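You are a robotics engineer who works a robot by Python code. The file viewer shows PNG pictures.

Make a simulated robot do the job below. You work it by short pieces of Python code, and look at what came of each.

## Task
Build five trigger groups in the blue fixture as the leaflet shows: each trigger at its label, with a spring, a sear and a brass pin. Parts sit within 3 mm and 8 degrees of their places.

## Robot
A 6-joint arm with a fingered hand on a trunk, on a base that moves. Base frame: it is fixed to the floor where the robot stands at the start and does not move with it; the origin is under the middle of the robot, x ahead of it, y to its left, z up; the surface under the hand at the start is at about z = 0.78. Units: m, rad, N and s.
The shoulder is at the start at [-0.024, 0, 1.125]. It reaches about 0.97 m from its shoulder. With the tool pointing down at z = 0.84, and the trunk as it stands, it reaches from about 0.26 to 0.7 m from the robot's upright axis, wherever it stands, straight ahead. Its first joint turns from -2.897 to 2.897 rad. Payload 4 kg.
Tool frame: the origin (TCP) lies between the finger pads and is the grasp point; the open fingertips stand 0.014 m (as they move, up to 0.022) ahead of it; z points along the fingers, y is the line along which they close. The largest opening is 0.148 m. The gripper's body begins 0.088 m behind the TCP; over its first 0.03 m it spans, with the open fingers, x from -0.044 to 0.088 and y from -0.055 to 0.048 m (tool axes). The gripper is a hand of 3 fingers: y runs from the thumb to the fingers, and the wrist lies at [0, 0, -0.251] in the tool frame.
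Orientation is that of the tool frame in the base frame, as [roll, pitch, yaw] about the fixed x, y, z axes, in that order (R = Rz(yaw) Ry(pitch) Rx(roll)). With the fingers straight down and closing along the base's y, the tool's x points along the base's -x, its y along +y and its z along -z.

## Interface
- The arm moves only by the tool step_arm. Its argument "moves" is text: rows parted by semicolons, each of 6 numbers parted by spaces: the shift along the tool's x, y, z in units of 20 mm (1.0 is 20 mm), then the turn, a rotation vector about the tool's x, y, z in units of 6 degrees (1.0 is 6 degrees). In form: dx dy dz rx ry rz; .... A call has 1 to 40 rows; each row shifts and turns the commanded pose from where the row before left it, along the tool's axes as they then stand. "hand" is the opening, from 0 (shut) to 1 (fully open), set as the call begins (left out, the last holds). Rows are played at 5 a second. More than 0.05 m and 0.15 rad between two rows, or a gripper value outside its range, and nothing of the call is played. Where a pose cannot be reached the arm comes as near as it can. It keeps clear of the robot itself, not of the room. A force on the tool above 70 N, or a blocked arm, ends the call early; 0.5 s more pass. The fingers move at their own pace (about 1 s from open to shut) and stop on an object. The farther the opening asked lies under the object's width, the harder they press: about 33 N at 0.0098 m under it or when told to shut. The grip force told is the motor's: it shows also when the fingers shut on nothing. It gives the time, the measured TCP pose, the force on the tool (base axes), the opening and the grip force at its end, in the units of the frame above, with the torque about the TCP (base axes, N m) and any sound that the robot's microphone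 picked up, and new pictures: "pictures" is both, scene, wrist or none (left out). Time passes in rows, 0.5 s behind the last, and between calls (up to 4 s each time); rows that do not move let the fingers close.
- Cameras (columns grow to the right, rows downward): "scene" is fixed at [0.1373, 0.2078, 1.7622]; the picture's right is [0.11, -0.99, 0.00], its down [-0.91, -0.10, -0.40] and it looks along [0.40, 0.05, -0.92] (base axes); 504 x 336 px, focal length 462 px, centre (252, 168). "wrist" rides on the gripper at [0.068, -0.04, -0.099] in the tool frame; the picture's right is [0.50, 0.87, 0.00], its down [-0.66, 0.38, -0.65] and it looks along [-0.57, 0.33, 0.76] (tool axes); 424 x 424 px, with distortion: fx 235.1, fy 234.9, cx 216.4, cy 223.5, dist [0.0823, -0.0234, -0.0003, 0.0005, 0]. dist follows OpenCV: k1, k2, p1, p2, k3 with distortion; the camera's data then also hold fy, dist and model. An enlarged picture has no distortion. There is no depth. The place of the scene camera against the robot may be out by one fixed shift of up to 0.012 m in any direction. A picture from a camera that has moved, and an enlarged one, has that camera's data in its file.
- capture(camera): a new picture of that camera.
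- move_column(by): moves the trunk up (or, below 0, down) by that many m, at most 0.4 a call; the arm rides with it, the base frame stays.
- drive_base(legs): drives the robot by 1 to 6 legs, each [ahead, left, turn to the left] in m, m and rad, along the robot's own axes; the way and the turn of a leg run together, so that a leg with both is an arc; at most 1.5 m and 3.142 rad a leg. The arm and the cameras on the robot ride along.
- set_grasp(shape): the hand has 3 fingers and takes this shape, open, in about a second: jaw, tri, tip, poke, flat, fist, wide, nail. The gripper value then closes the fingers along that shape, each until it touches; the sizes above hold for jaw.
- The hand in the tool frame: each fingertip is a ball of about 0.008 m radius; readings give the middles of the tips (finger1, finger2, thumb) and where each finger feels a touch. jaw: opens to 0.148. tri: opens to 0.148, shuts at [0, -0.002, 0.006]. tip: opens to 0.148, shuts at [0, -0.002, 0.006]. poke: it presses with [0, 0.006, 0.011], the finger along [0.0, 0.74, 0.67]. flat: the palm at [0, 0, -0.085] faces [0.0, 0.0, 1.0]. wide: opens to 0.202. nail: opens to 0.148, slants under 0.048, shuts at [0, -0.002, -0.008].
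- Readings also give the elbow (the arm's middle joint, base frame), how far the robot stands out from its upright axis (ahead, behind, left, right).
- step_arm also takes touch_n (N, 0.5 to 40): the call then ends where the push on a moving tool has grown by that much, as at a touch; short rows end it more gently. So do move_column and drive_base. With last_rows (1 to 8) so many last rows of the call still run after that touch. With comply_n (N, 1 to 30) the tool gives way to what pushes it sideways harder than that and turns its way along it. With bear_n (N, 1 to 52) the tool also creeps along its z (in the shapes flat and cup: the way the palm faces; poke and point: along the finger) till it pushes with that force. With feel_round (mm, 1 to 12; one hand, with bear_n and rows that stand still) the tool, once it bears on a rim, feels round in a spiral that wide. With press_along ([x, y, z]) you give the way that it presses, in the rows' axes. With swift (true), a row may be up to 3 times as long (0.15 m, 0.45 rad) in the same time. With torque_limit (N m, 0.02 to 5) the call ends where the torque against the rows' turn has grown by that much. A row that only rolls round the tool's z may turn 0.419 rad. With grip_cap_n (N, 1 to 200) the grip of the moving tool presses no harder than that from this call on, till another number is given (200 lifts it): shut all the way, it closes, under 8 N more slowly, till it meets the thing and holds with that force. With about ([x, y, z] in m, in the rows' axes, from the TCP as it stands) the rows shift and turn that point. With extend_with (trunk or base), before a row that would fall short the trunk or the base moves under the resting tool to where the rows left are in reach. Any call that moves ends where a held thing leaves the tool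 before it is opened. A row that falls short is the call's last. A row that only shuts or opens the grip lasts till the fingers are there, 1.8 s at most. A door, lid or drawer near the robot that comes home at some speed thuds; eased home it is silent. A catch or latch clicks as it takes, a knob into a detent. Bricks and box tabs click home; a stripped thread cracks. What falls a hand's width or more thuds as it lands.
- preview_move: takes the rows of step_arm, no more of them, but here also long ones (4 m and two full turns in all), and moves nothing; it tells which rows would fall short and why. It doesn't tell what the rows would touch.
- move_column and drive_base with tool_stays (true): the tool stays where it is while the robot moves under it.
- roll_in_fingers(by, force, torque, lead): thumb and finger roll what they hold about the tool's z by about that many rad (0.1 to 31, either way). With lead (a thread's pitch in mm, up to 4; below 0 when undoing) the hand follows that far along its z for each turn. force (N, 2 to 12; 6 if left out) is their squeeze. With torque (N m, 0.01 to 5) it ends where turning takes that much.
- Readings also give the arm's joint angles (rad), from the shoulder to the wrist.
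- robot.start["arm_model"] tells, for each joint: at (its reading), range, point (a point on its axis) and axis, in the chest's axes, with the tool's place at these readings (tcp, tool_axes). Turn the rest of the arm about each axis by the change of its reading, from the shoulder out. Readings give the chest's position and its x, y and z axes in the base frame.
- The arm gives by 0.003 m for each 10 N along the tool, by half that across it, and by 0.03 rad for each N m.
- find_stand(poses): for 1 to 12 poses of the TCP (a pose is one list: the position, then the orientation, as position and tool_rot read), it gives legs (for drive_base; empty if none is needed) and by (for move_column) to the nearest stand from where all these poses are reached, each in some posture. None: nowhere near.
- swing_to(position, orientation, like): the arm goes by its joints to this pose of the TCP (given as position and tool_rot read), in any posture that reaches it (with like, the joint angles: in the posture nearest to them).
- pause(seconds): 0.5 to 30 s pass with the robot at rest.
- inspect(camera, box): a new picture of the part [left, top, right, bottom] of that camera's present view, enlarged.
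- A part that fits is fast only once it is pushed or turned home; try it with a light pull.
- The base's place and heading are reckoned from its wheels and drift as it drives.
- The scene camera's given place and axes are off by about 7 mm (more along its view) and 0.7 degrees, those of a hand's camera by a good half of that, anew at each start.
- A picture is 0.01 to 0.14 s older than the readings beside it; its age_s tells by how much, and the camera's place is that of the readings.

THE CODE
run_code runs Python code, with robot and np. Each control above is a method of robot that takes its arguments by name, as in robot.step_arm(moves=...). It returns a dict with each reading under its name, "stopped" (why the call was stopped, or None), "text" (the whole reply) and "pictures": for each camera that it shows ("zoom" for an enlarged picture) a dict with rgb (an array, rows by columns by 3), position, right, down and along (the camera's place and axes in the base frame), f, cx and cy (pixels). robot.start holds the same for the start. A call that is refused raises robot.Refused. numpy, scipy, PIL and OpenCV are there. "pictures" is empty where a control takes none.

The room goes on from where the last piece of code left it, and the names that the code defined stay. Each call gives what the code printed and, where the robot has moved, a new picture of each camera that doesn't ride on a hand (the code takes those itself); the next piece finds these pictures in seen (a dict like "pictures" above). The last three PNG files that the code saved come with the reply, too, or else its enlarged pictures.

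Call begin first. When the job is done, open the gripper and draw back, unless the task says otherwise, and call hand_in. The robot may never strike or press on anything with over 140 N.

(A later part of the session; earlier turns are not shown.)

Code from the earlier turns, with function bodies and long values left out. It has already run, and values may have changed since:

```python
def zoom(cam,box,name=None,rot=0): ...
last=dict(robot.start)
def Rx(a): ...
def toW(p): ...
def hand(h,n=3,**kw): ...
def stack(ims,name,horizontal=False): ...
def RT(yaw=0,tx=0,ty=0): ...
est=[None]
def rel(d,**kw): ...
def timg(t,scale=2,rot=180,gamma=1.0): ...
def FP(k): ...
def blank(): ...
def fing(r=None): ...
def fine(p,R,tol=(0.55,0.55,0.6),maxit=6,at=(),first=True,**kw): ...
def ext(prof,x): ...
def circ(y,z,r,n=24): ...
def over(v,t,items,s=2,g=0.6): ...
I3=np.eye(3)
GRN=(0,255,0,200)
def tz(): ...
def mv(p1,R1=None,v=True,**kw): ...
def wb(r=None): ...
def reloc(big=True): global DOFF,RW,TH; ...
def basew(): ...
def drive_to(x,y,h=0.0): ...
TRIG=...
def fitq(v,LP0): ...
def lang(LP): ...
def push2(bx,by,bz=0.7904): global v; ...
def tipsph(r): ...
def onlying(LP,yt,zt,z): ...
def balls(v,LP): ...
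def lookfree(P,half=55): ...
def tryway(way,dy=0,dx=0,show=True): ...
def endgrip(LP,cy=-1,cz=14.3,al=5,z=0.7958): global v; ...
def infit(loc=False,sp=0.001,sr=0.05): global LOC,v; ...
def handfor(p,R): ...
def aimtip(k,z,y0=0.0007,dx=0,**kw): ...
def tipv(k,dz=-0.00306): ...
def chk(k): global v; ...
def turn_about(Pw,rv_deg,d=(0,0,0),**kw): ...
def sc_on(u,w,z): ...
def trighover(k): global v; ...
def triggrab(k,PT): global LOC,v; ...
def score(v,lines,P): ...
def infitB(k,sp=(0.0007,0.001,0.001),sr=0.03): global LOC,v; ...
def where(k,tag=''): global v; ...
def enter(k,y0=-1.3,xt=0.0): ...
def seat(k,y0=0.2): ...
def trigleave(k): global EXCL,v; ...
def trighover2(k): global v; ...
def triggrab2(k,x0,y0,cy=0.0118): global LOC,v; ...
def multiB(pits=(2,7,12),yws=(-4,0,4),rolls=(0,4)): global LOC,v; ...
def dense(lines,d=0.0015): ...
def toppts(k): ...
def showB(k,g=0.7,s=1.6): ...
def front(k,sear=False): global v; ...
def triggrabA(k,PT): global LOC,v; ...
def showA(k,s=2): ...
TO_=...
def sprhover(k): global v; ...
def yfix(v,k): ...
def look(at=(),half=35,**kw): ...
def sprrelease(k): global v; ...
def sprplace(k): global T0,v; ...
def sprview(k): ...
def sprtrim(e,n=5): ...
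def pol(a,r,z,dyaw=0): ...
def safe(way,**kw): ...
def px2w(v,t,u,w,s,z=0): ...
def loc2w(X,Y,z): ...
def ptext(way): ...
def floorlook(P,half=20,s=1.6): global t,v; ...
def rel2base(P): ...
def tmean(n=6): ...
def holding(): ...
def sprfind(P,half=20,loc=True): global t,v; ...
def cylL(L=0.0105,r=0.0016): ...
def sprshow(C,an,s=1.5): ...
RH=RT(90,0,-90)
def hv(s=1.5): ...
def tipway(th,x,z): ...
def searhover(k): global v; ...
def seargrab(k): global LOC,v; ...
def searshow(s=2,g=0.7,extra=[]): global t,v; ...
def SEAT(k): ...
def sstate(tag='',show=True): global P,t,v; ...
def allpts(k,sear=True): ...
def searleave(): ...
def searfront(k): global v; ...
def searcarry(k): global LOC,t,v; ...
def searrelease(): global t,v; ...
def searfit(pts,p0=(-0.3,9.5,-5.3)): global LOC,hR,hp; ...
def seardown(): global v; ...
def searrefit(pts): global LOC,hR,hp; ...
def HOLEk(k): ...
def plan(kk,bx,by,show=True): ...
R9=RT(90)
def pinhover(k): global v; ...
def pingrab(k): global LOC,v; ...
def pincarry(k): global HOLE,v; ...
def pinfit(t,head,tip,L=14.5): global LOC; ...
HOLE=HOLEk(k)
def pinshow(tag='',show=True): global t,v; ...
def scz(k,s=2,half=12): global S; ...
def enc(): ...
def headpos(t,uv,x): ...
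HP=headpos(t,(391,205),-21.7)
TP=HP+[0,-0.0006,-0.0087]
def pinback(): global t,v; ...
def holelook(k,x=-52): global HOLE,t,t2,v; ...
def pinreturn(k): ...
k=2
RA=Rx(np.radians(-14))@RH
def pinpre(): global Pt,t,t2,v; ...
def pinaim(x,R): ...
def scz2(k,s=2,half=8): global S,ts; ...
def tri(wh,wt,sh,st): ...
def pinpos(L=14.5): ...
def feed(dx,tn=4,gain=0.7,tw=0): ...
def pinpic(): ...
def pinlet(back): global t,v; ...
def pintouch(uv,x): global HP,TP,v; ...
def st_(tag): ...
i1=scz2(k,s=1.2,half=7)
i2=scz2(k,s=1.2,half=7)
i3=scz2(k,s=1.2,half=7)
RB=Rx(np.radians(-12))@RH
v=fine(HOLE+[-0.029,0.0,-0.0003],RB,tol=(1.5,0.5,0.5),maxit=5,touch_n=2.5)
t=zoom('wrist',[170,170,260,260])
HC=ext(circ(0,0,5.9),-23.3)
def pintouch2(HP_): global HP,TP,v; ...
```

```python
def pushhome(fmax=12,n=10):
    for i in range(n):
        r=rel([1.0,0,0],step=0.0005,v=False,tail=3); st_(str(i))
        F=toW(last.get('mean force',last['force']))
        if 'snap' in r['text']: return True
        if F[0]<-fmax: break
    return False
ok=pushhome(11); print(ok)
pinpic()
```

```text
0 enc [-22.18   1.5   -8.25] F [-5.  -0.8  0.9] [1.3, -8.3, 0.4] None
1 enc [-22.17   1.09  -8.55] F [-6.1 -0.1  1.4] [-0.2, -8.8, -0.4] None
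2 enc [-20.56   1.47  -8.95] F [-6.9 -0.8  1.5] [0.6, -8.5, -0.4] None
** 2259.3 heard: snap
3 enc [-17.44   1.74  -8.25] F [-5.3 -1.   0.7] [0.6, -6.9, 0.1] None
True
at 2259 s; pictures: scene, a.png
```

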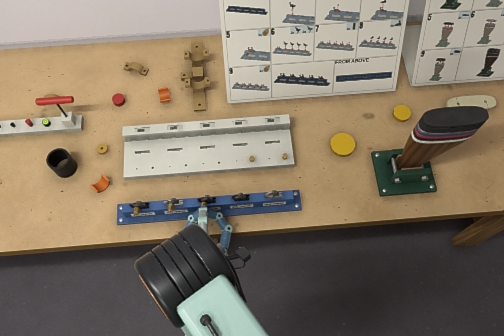

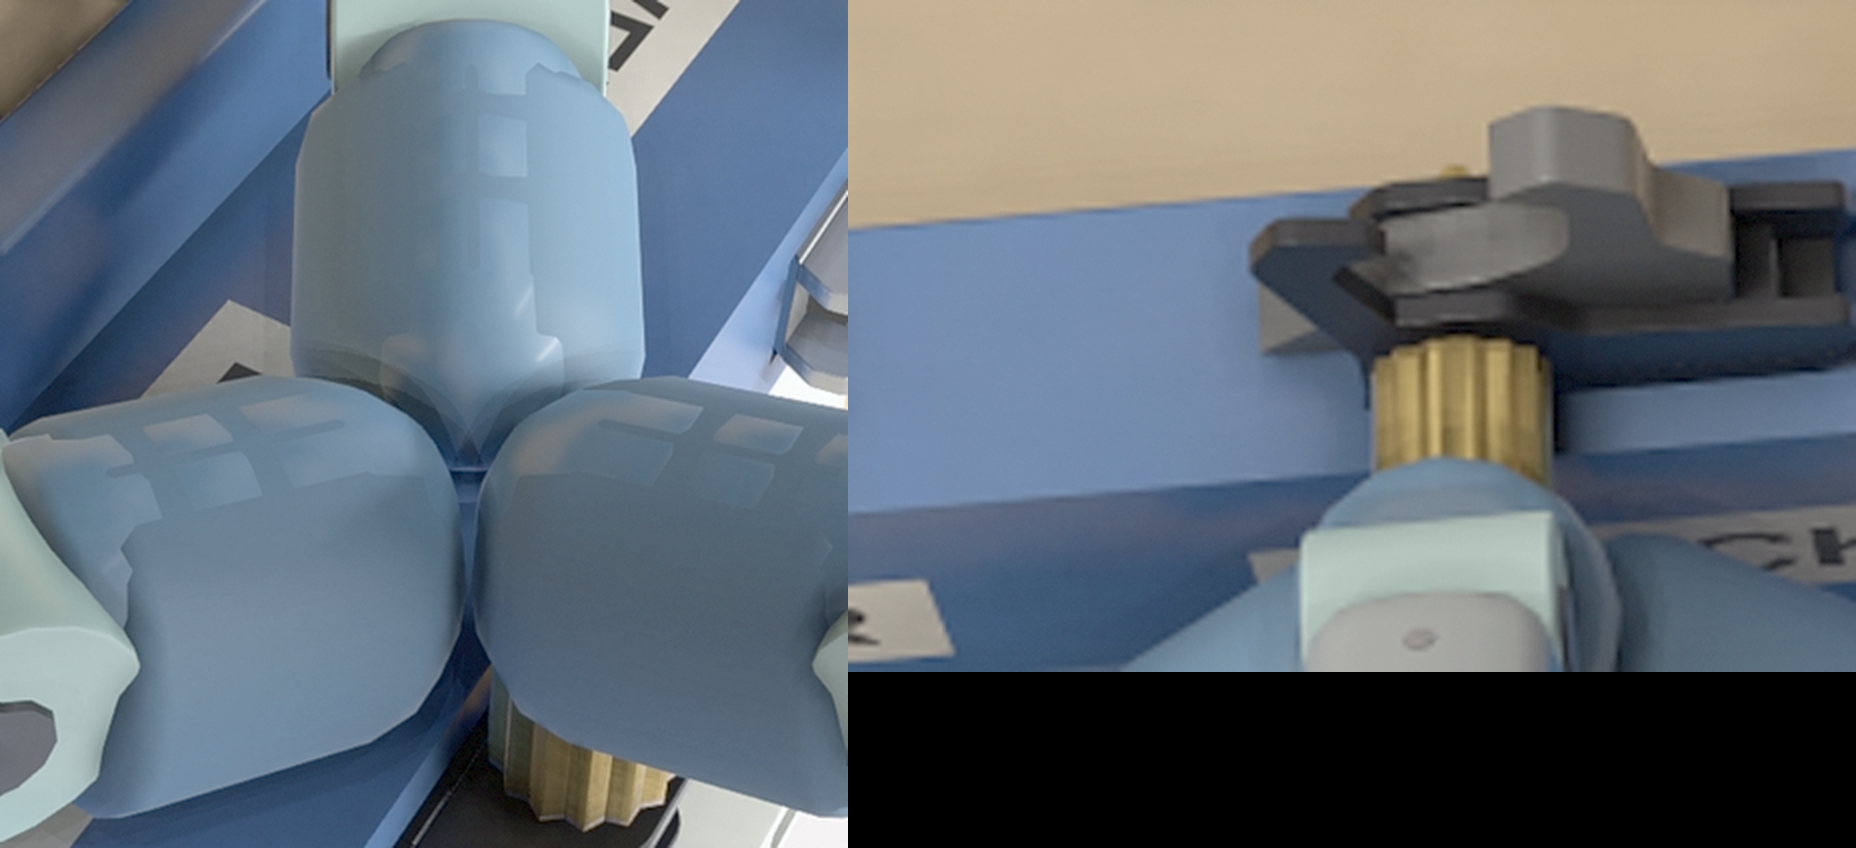

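```python
for i in range(2):
    r=rel([1.0,0,0],step=0.0005,v=False,tail=3); st_(str(i))
pinpic()
pinback()
```

```text
0 enc [-17.73   1.8   -9.45] F [-4.6  0.1  0.7] [0.1, -9.1, 0.0] None
1 enc [-16.95   0.62  -7.55] F [-4.8  0.2  0.9] [0.3, -8.0, -1.4] None
look: TCP [465.36 257.87 830.15] corr [-0.4 -0.2 -0.3  0.5  0.8 -0.2] edges (280, 0.91)
fit shift [-0.2   0.11 -0.08] turn [ 0.5 -0.4  0.6] n 69 / 101 inl 0.84
[ 0.    0.62 -0.08]
at 2267 s; pictures: scene, a.png, b.png
```

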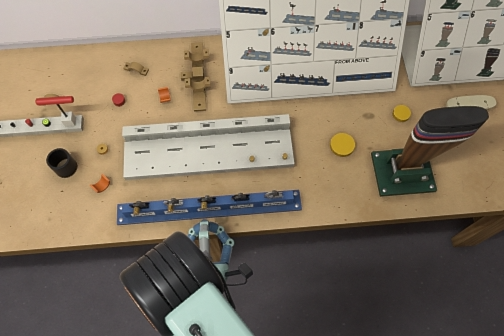

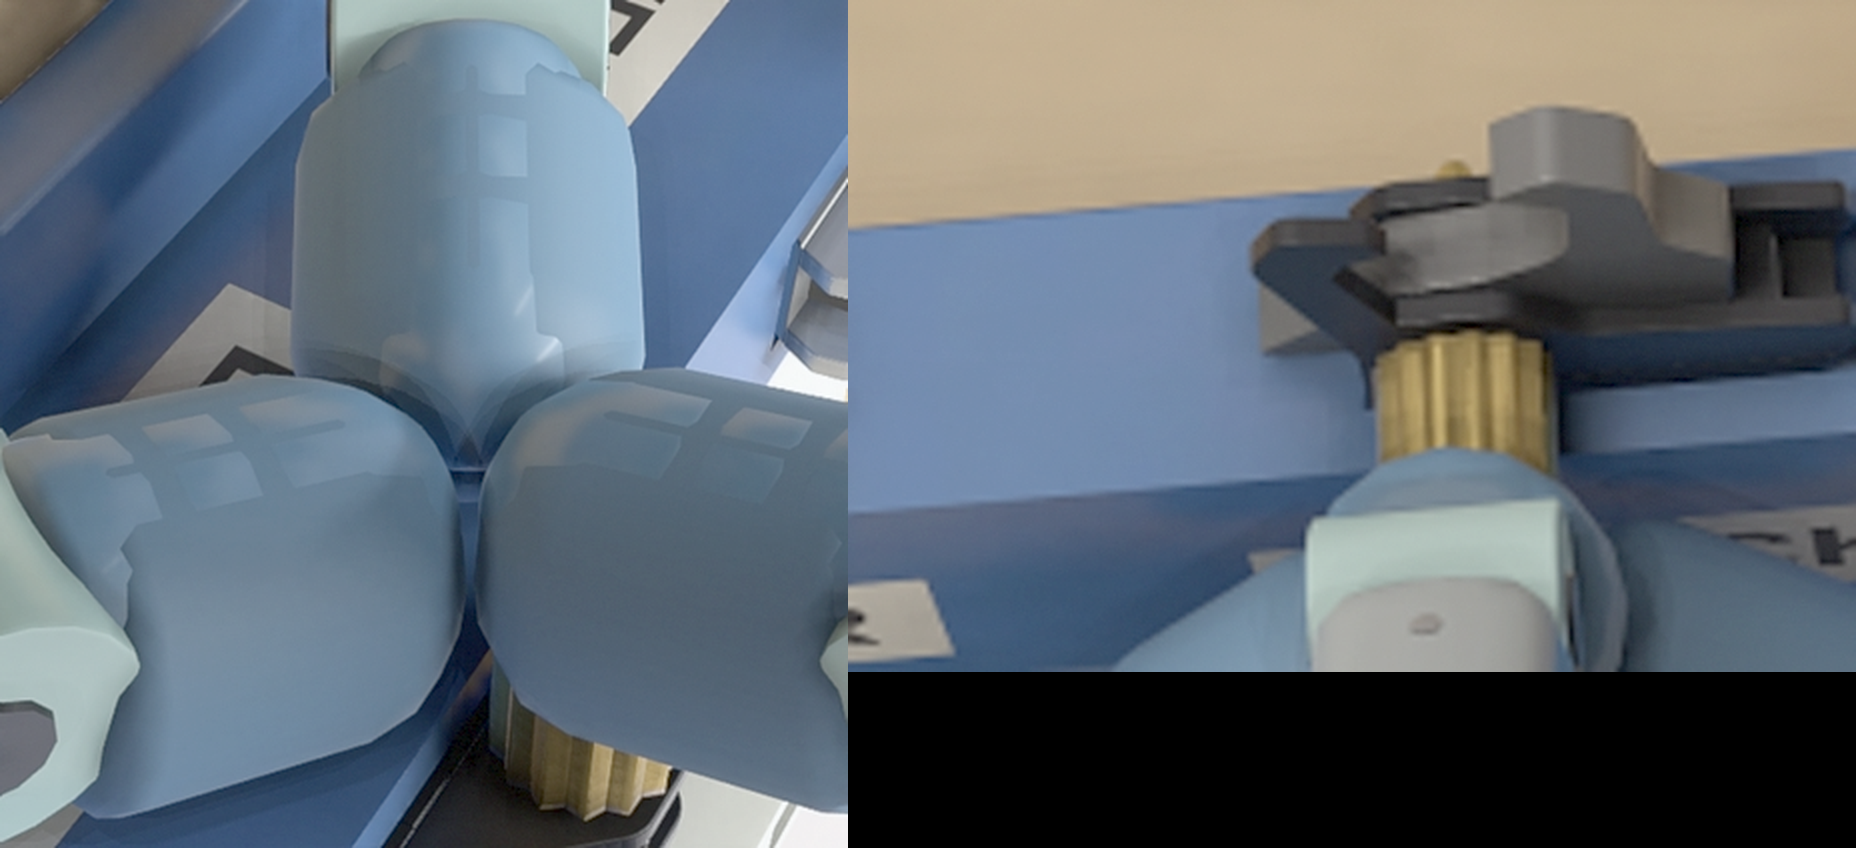

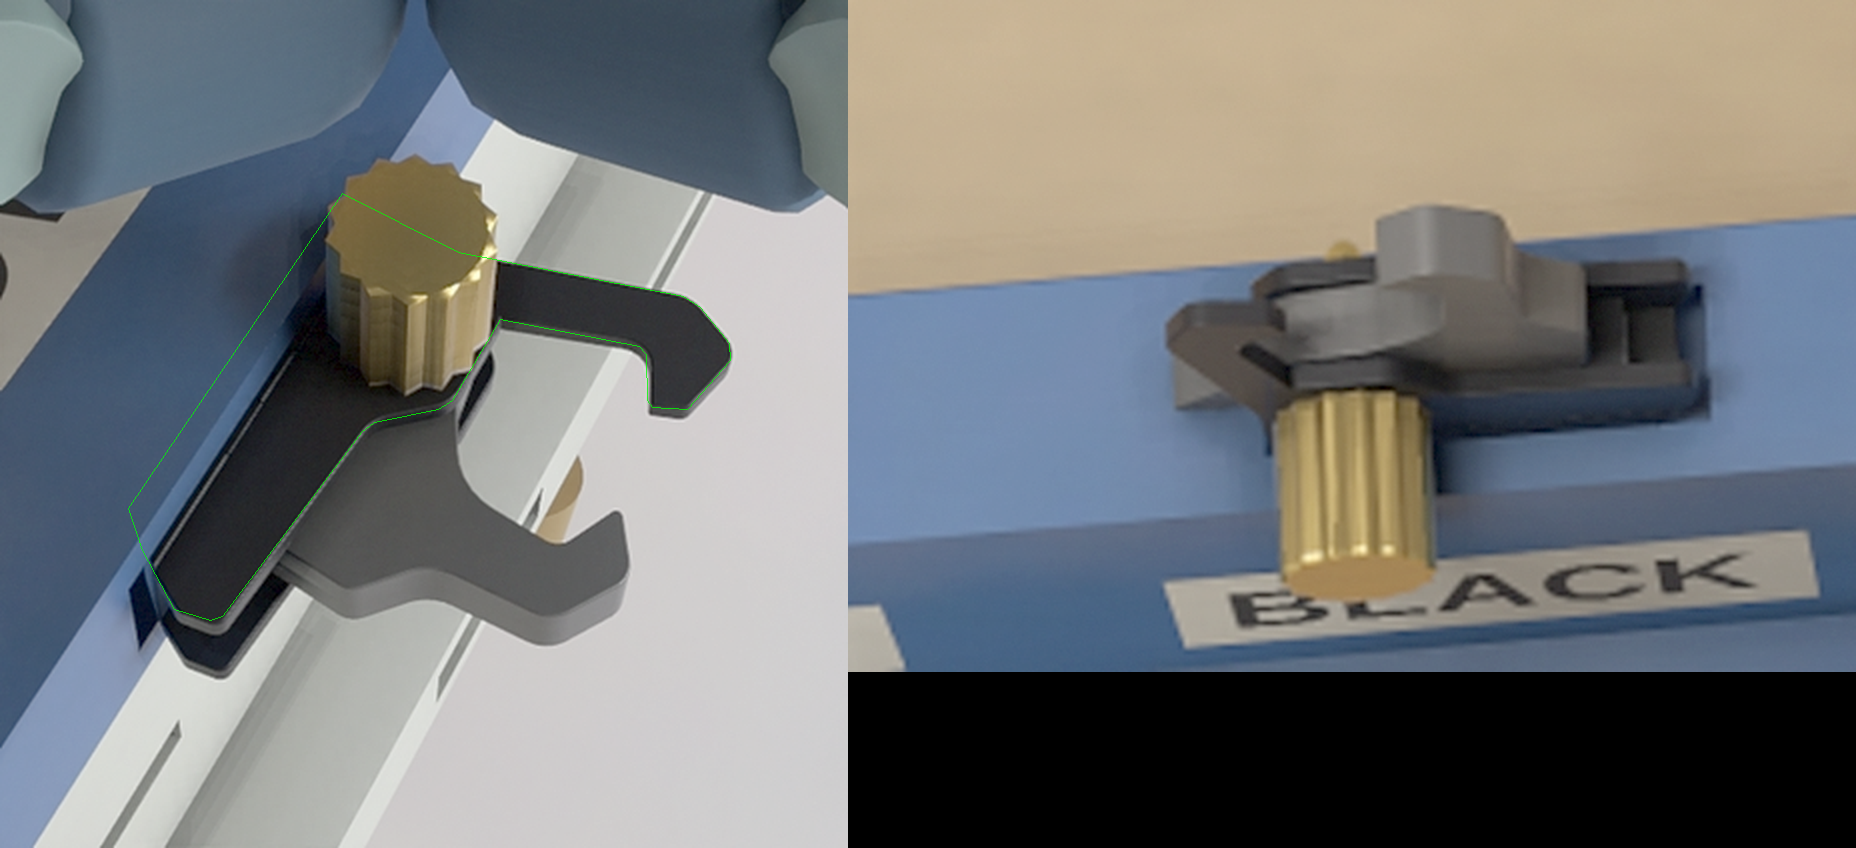

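```python
pintouch2(HOLE+[-0.0185,0.0001,0])
ok=pushhome(7.5,n=7); print(ok)
pinpic()
pinback()
```

```text
thumb [ 0.1 -8.6 -7.8]
  w 0.0031 gf 0.1 r [9.4 9.9 8.6] z [-7.8 -8.4 -7.8] touch None F [-0.1 -0.5 -0.2] T [-0.01  0.02  0.02] 
  err [-1.02  0.68  2.22] [ 4.4 -2.  -4.7] 267 F [0.2 0.1 0. ]
  err [-0.7   0.81  0.08] [ 3.8 -2.3 -6.8] 228 F [0.1 0.2 0.4]
  err [ 0.25 -0.24  0.12] [ 3.9 -2.4 -6.4] 230 F [-0.  -0.1  0. ]
touch enc [-17.22  -1.16  -9.15] F [-1.6  0.6  1.3] [-0.5, -8.4, -1.2] None
0 enc [-16.73  -1.26  -9.05] F [-5.   0.   1.2] [-1.3, -8.0, -0.1] None
1 enc [-16.87  -0.93  -8.75] F [-7.3 -1.   1.1] [-0.1, -6.7, -0.9] None
2 enc [-16.95  -0.81  -9.55] F [-10.2  -0.8   2.4] [0.5, -7.6, -1.1] None
False
look: TCP [466.41 257.   830.24] corr [-0.4 -0.1  0.3 -0.2  0.8  0.3] edges (276, 0.92)
fit shift [-0.17 -0.02 -0.1 ] turn [ 0.4 -0.4  0.4] n 67 / 101 inl 0.87
[ 0.03  0.49 -0.1 ]
at 2286 s; pictures: scene, a.png, b.png
```

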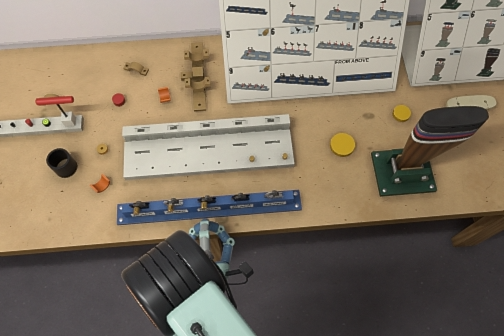

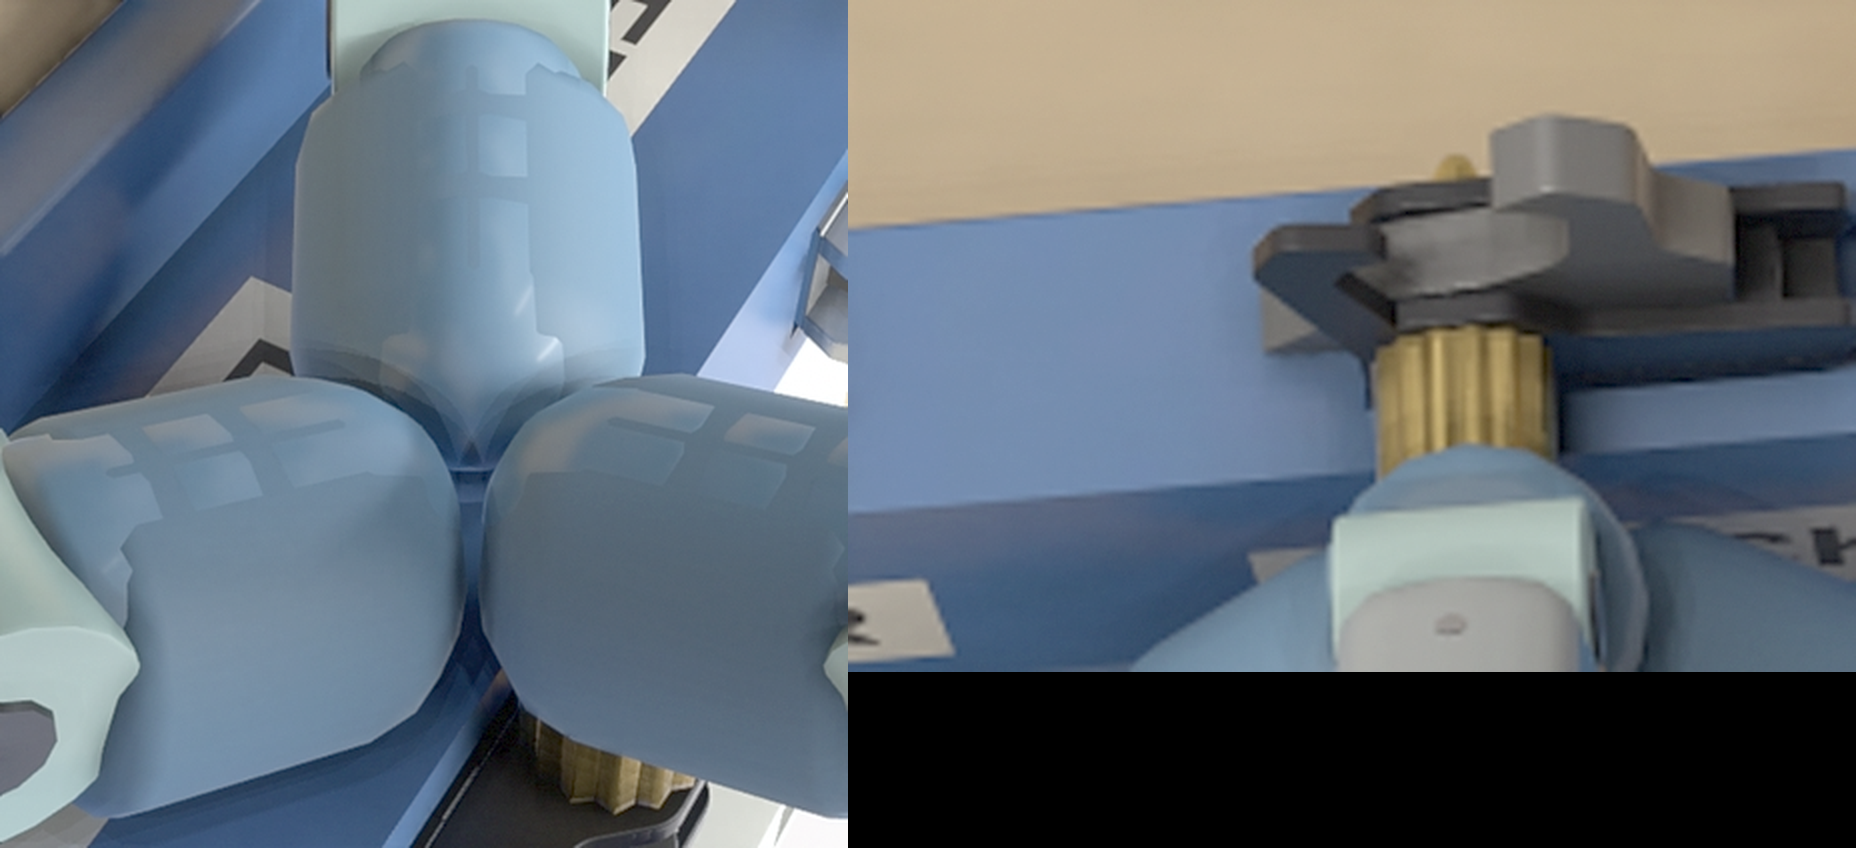

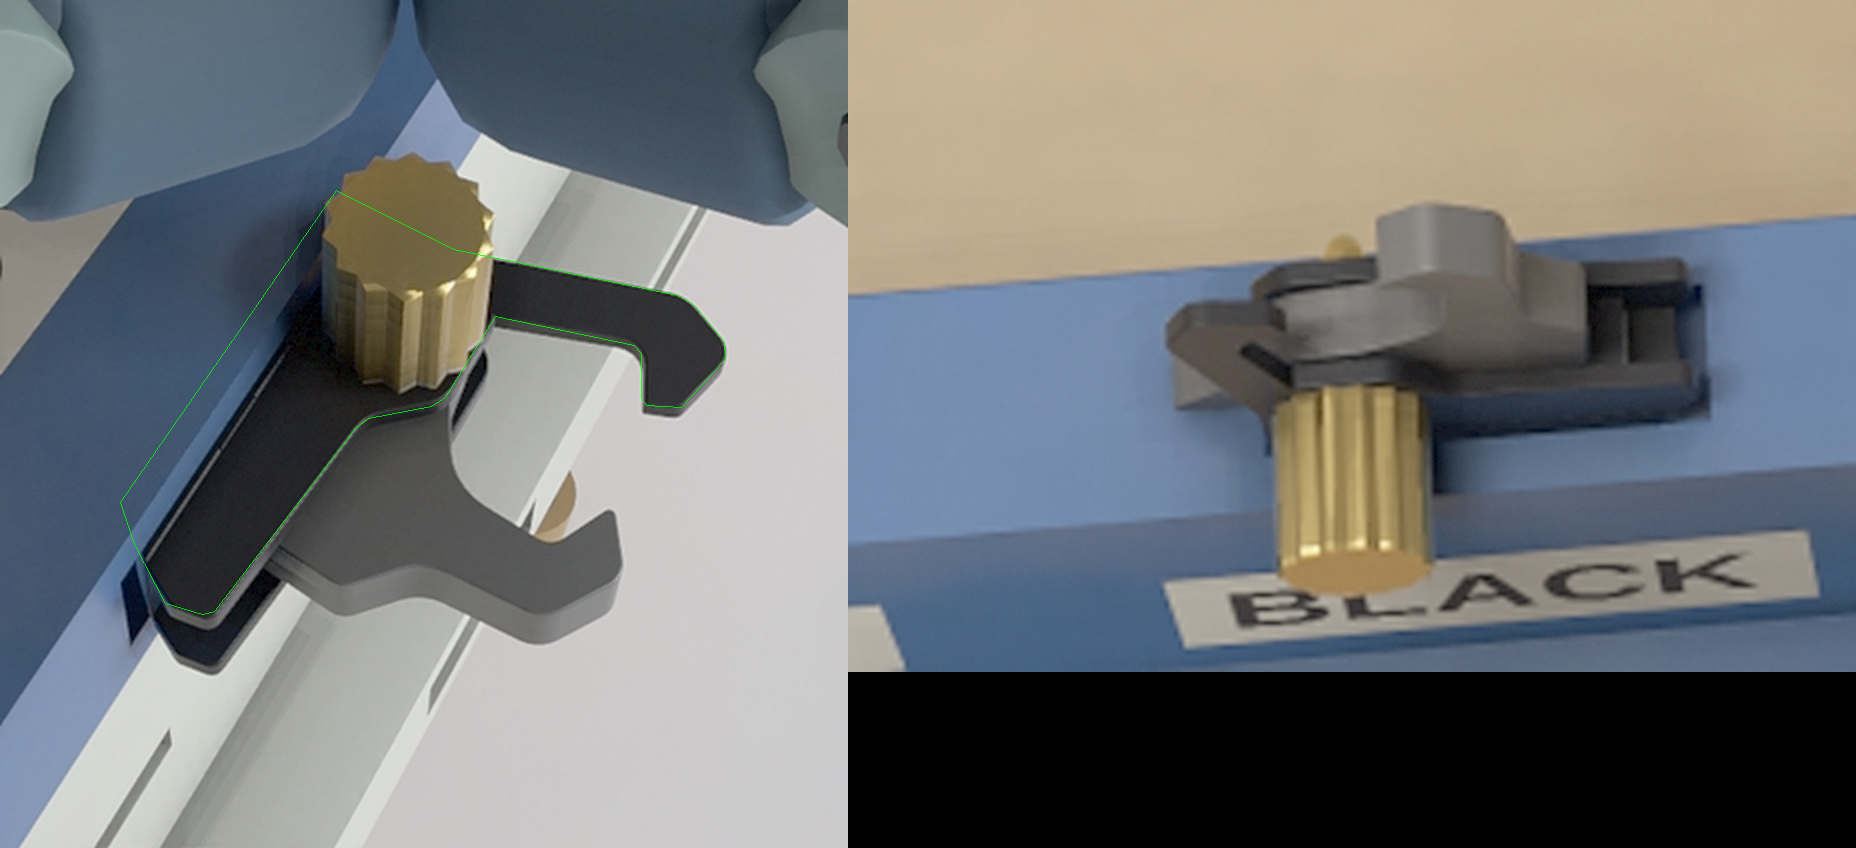

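```python
pinreturn(2)
safe([([0.60,0.30,0.93],R9)])
drive_to(0.0035,-0.084,0.0)
safe([([0.60,0.17,0.93],RT(60))])
v=reloc(); v=reloc(False); wb()
b=basew(); print(b)
for kk in (3,4): plan(kk,b[0],b[1])
blank()
```

```text
every row is in reach
[-0.241, 0.883, 0.0, 1.077, -0.031, 1.052, -2.882]
look: TCP [616.13 219.02 899.84] corr [ 0.4 -0.3  0.5  0.9  0.4 -0.1] edges (407, 0.97)
every row is in reach
None [ 0.0034 -0.0874  0.0048]
every row is in reach
look: TCP [598.99 169.44 930.93] corr [ 0.7  1.9 -0.2  0.4  1.8  1.3] edges (582, 0.97)
TH 0.2039030270942669 DOFF [0.7647 6.0256 0.3362] base [ 0.0043 -0.0867  0.0061]
look: TCP [598.96 169.41 930.92] corr [-0.  -0.   0.1  0.4  1.7  0.1] edges (581, 0.97)
TH 0.20379213338962057 DOFF [0.7617 5.9336 0.4273] base [ 0.0043 -0.0868  0.0062]
t 2300.1 pW [599.6 169.1 931.4] F [0.1 0.5 0.1] gf 0.0 
[ 0.0043 -0.0868  0.0062]
[-0.38  0.8   1.25 -0.06  0.96 -0.63] margin 0.86 min|q5| 0.96 err 0.0001
[-0.35  0.98  0.9  -0.05  1.13 -2.77] margin 0.23 min|q5| 0.97 err 0.0000
[-0.35  1.13  0.87 -0.05  1.01 -2.77] margin 0.24 min|q5| 1.01 err 0.0000
[-0.35  0.98  0.9  -0.05  1.13 -2.77] margin 0.23 min|q5| 1.03 err 0.0000
[-0.82  0.99  2.15 -2.32  1.7  -0.  ] margin 0.28 min|q5| 0.34 err 0.0001
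[-0.8   1.23  1.97 -2.33  1.75  0.05] margin 0.26 min|q5| 1.72 err 0.0000
[-0.71  1.23  1.86 -2.44  1.67 -0.03] margin 0.30 min|q5| 1.67 err 0.0000
[-0.27  0.74  1.38 -0.05  0.9  -0.75] margin 0.87 min|q5| 0.90 err 0.0001
[-0.24  0.9   1.07 -0.04  1.04 -2.88] margin 0.12 min|q5| 0.90 err 0.0000
[-0.24  1.05  1.04 -0.04  0.92 -2.88] margin 0.12 min|q5| 0.92 err 0.0000
[-0.24  0.9   1.07 -0.04  1.04 -2.88] margin 0.12 min|q5| 0.95 err 0.0000
[-0.67  0.98  2.29 -2.45  1.81  0.09] margin 0.16 min|q5| 0.24 err 0.0001
[-0.65  1.24  2.11 -2.46  1.86  0.13] margin 0.14 min|q5| 1.83 err 0.0000
[-0.56  1.21  2.   -2.57  1.76  0.04] margin 0.19 min|q5| 1.76 err 0.0000
at 2300 s; pictures: scene, z.png
```

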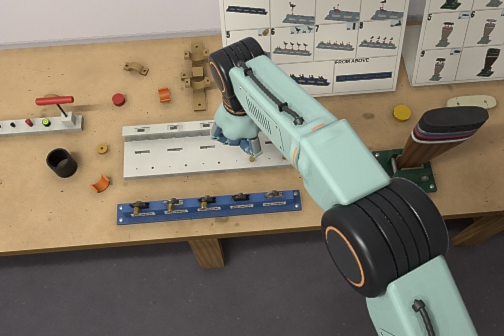

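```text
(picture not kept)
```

```python
k=3
stack(pinhover(k),'a.png',True)
```

```text
every row is in reach
  w 0.0209 gf 0.1 r [18.7 19.2 19.1] z [-8.  -7.7 -7.5] touch None F [ 0.1 -0.3 -0.6] T [-0.01 -0.01 -0.01] 
look: TCP [615.32 147.27 822.16] corr [-0.7  0.4  0.  -0.1 -0.9  0.2] edges (286, 0.97)
at 2304 s; pictures: scene, a.png
```

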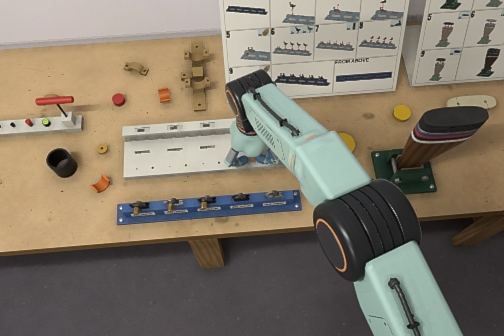

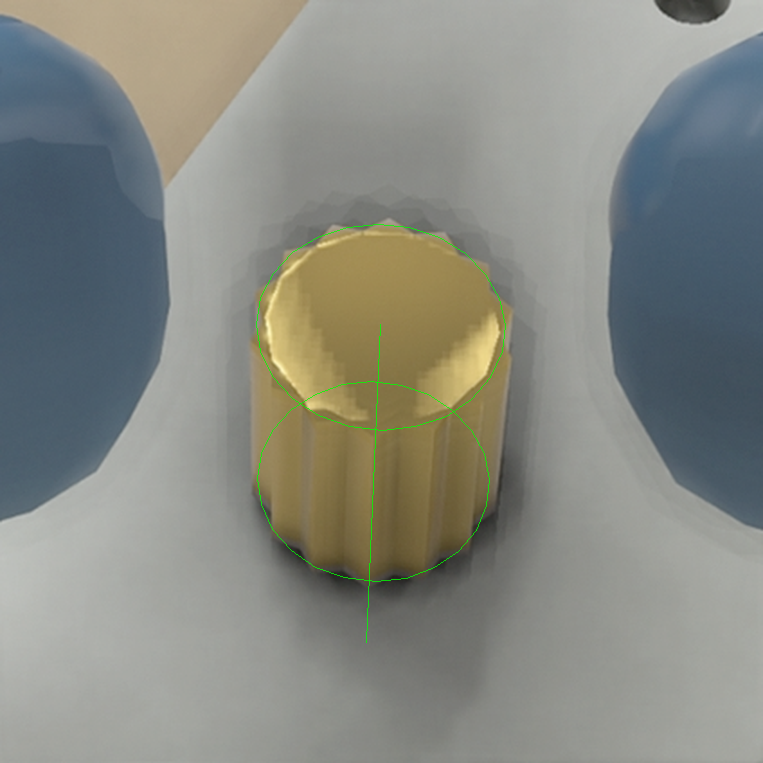

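```python
stack(pingrab(k),'a.png',True)
```

```text
err [1.18 0.47 0.76] [-2.7  5.3  0.4] 267 F [-0.   0.   0.2]
  err [1.16 0.5  0.73] [-2.7  5.4  0.4] 263 F [-0.2  0.1 -0.1]
  err [-0.54 -0.5   1.52] [-3.5 -3.5  0.3] 262 F [ 0.4 -0.2 -0.2]
  err [0.66 0.36 1.47] [-3.3 -3.4  0.3] 209 F [-0.1  0.   0.2]
  err [ 0.75  1.33 -0.49] [-3.4 -3.6  0.3] 209 F [0.4 0.1 0. ]
  err [-0.3  -0.59  0.54] [-3.5 -3.5  0.3] 201 F [-0.2 -0.1 -0. ]
  err [-0.33 -0.57  0.5 ] [-3.5 -3.4  0.4] 203 F [-0.1  0.2  0. ]
  err [-0.24  0.43  0.48] [-3.4 -3.3  0.3] 208 F [-0.3  0.  -0. ]
TCP-pin [-0.24  0.43  2.68]
  w 0.0079 gf 11.8 r [11.9 11.7 11.7] z [-9.  -9.2 -9. ] touch [[0.0043, 0.0028, -0.008], [-0.0049, 0.003, -0.0077], [0.0001, -0.0061, -0.0084]] F [-0.1 -0.1  0.2] T [-0.01  0.    0.02] 
  w 0.0079 gf 12.0 r [11.9 11.7 11.7] z [-9.  -9.2 -9. ] touch [[0.0052, 0.0032, -0.0086], [-0.0056, 0.0031, -0.0079], [0.0003, -0.0068, -0.0076]] F [-0.1  0.2 -0.2] T [0.   0.01 0.01] 
  w 0.0078 gf 12.3 r [11.1 11.3 11.2] z [-8.9 -9.3 -8.4] touch [[0.0047, 0.0032, -0.0082], [-0.0051, 0.0026, -0.0084], [0.0008, -0.0057, -0.0085]] F [0.  0.1 0.2] T [-0.02 -0.03  0.01]
at 2320 s; pictures: scene, a.png
```

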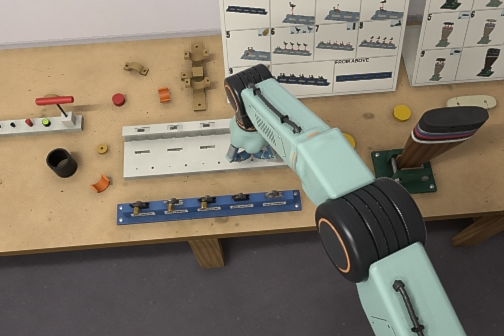

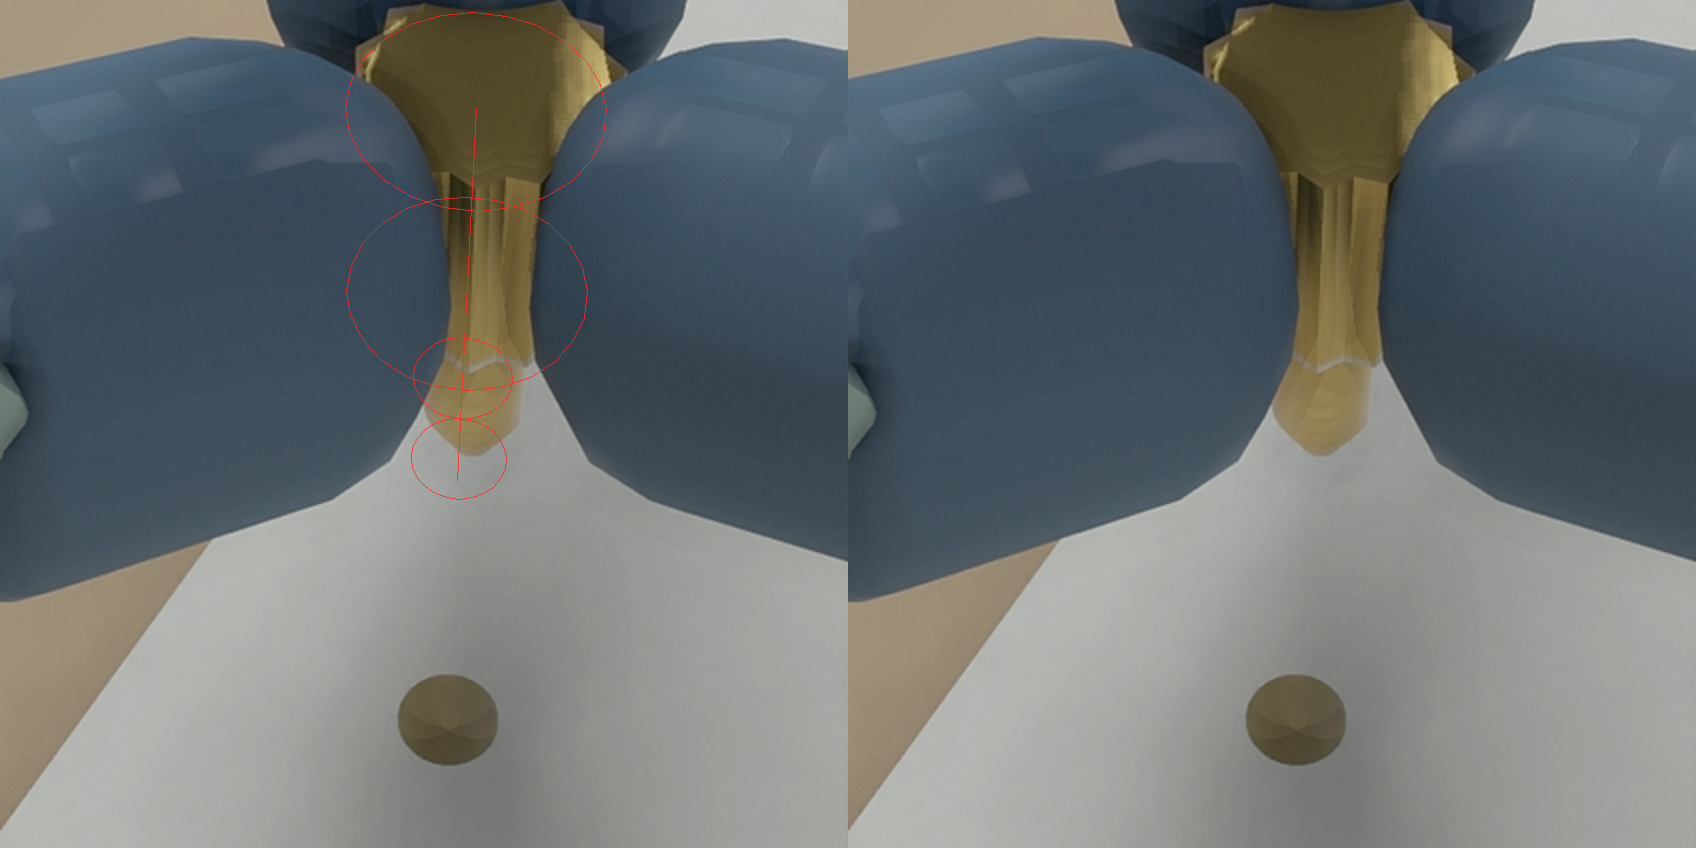

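```python
pincarry(k); pinpre()
```

```text
every row is in reach
  w 0.0077 gf 9.9 r [11.9 10.6 11.2] z [-6.8 -9.3 -8.4] touch [[0.0065, 0.0029, -0.0083], [-0.0048, 0.0027, -0.0077], [0.001, -0.0065, -0.0073]] F [-0.1 -0.8  0.3] T [0.04 0.02 0.01] 
[-0.826, 0.984, 0.0, 2.147, -2.311, 1.693, -0.009]
look: TCP [455.92 188.24 919.91] corr [ 0.2  0.6 -0.2  1.7  1.3  0. ] edges (356, 0.97)
  w 0.0075 gf 11.8 r [11.1 11.  11.8] z [-8.5 -9.  -8.8] touch [[0.005, 0.0035, -0.0074], [-0.0043, 0.0018, -0.0075], [0.0007, -0.0061, -0.0074]] F [-0.2 -0.1 -0.6] T [-0.03  0.02 -0.03] 
look: TCP [456.4  186.63 831.21] corr [-0.1  0.2  0.4  1.7  0.8 -0.3] edges (308, 0.91)
[-59.67  -0.23   0.73]
every row is in reach
look: TCP [460.44 187.01 830.06] corr [-0.9  0.2 -0.1  0.3 -0.1  0.2] edges (376, 0.95)
trig [ 0.22 -0.17  0.52] [-0.3  0.   0.1]
at 2334 s; pictures: scene, a.png
```

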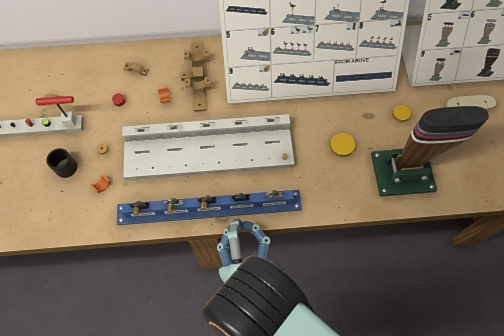

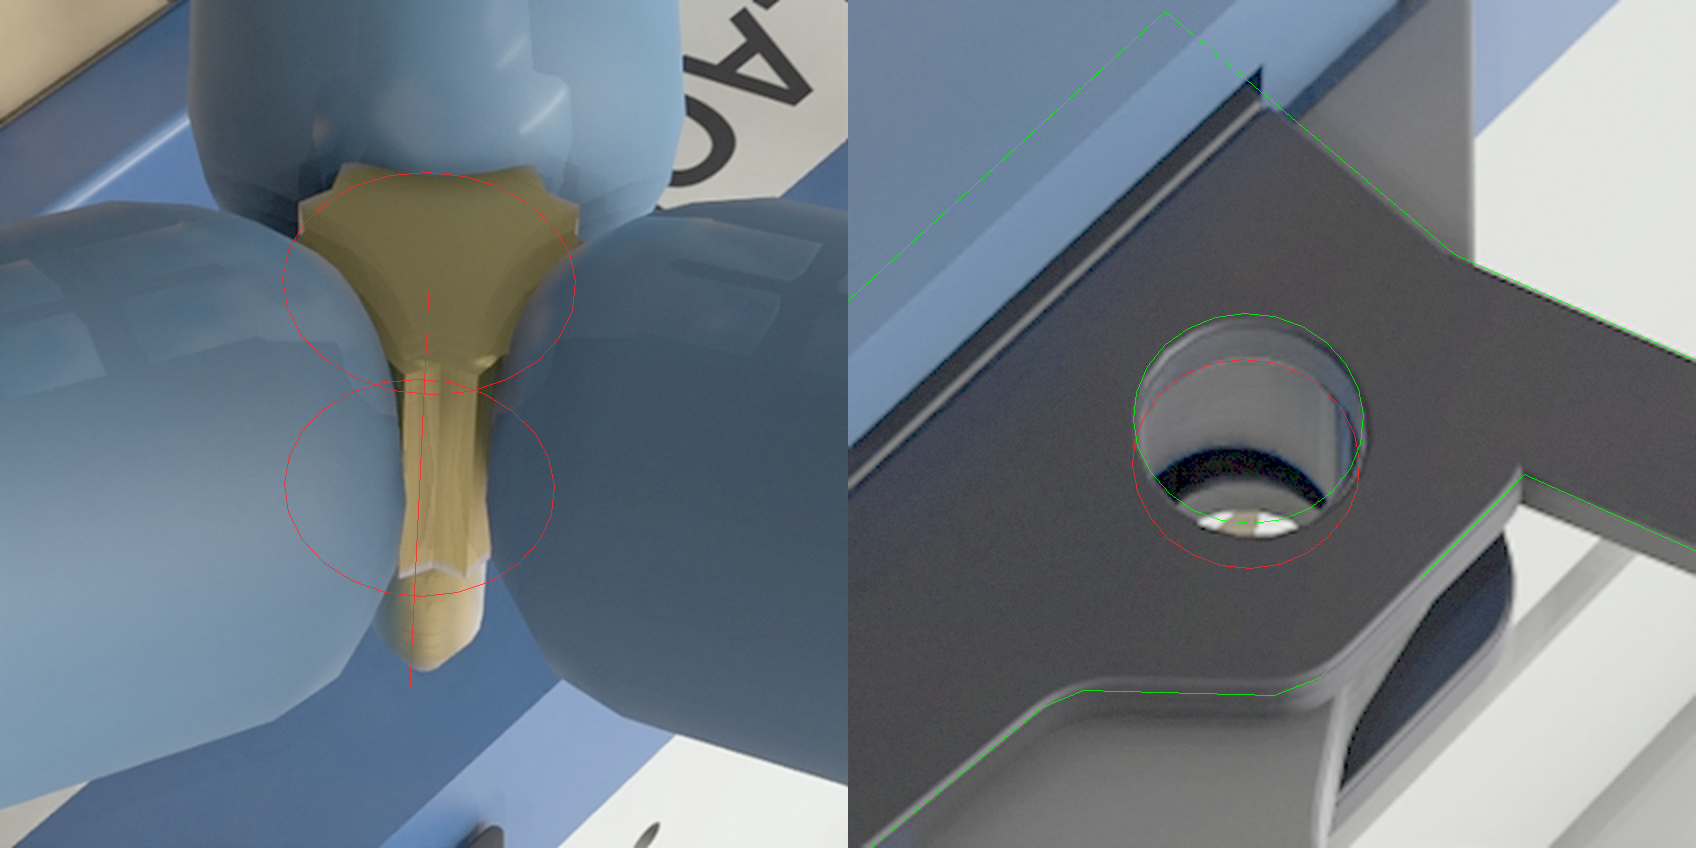

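```python
pinfit(t,(440,262),(425,650))
BIAS=np.zeros(3)
def pinnear():
    global v,t
    AIM0=np.array([0,0.8,-1.0])/1000
    r=mv(pinaim(-35,RA)+AIM0,RA,v=False,step=0.005,touch_n=3); assert not r['stopped']
    v=fine(pinaim(-25,RA)+AIM0,RA,tol=(1.2,0.8,0.8),maxit=3,touch_n=3)
    a=pinshow(show=False); fing()
    t=zoom('wrist',[190,170,230,210])
    stack([timg(t,2,gamma=0.45),scz2(k,half=10)],'a.png',True)
pinnear()
```

```text
head [ -0.55  -0.18 -10.32] tip [-1.34 -0.01 17.18] tilt 1.7
  err [ 0.17 -1.58  0.47] [ 4.7  0.1 -2.7] 453 F [ 0.5  0.2 -0.3]
  err [0.33 0.1  0.52] [ 4.7  0.1 -3.1] 462 F [-0.1  0.5 -0.2]
 TCP [-24.65  -0.22  -0.28] head [-34.97   0.39  -0.24] tip [-7.47  1.02 -0.59] (456, 0.91) F [ 0.3 -0.1 -0.2]
  w 0.0078 gf 11.1 r [11.1 11.  11.8] z [-8.5 -9.  -8.8] touch [[0.0047, 0.0028, -0.0065], [-0.0043, 0.002, -0.0064], [0.0015, -0.0066, -0.0078]] F [ 0.3 -0.1 -0.2] T [ 0.01 -0.   -0.04]
at 2339 s; pictures: scene, a.png
```

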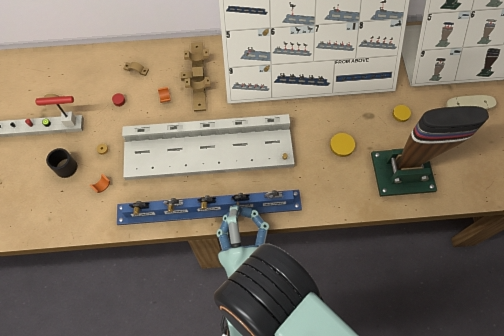

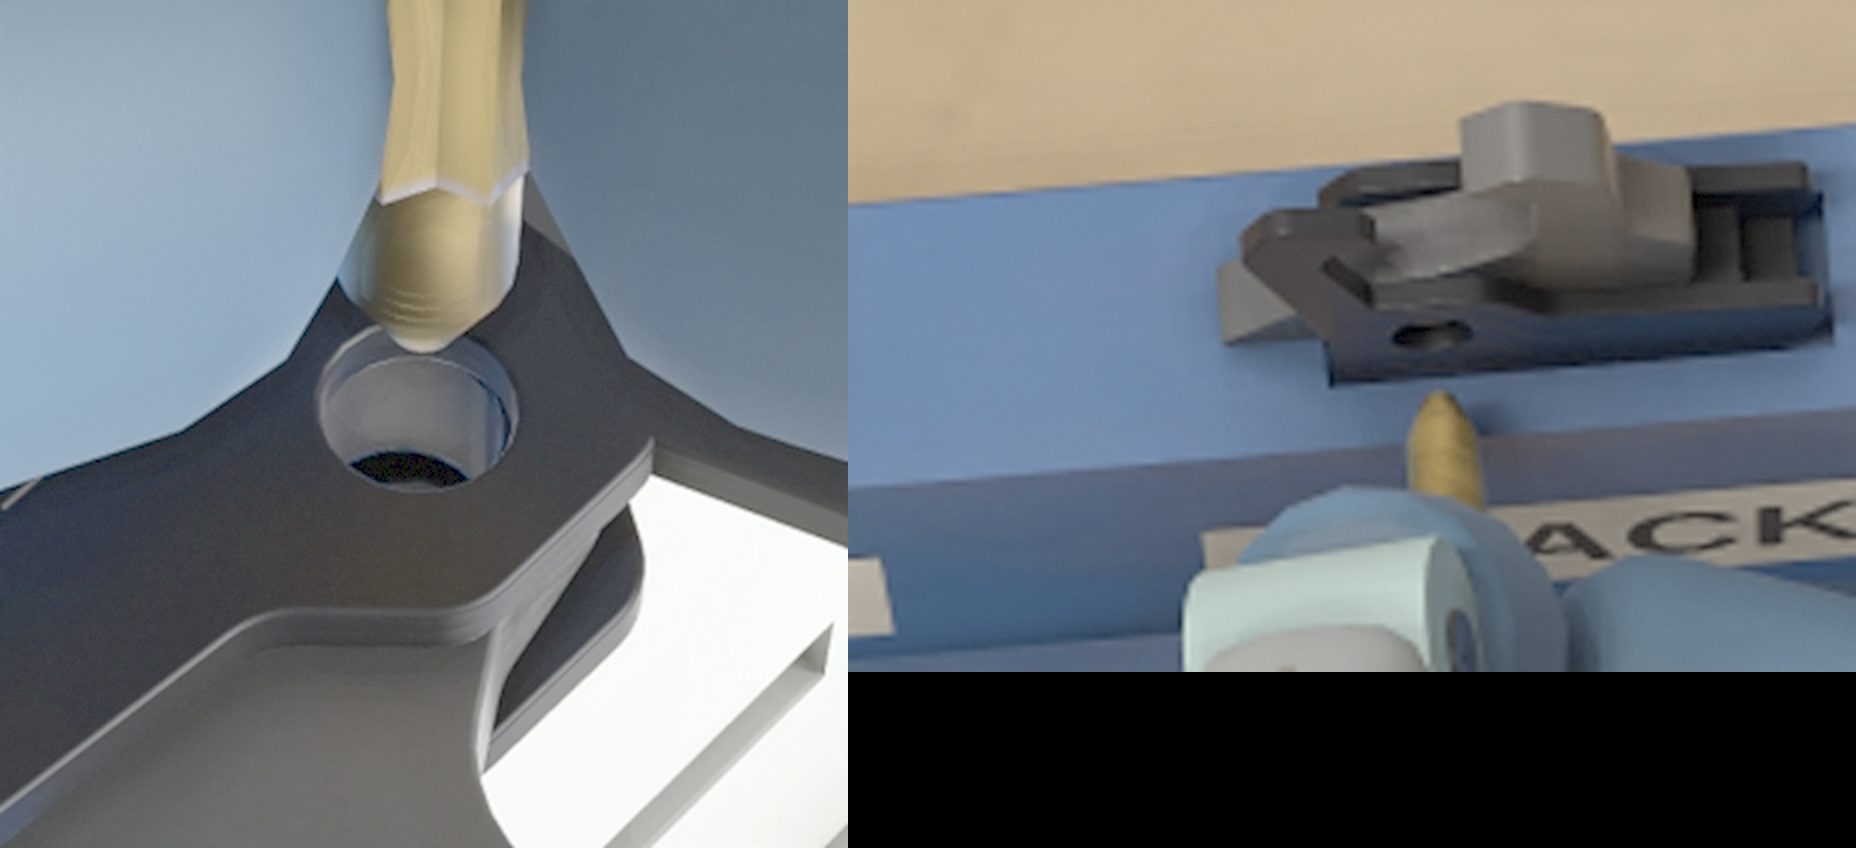

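```python
BIAS=np.zeros(3); BIAS=tri((418,405),(423,330),(585,335),(591,395)); print(BIAS)
AIM=np.array([0,0.1,-0.45])/1000
a=feed(2.5); a=feed(2); a=feed(1.5)
stack([a,scz2(k,half=10)],'a.png',True)
```

```text
tip by two views [-9.39 -0.16  0.22] res [ 1.  -2.   2.1 -1.6] by wrist [-7.47  1.02 -0.59]
[-1.9174 -1.1786  0.8136]
 TCP [-22.52   0.66  -1.35] head [-33.79   0.68  -0.9 ] tip [-7.26  0.72 -0.85] (458, 0.91) F [-0.1 -0.3  0.2]
 TCP [-20.54   0.5   -1.33] head [-31.81   0.53  -0.89] tip [-5.28  0.56 -0.83] (460, 0.9) F [-0.1 -0.1 -0. ]
 TCP [-19.6   -0.63  -1.39] head [-30.88  -0.61  -0.94] tip [-4.35 -0.57 -0.89] (465, 0.88) F [ 0.1 -0.2 -0.1]
at 2343 s; pictures: scene, a.png
```

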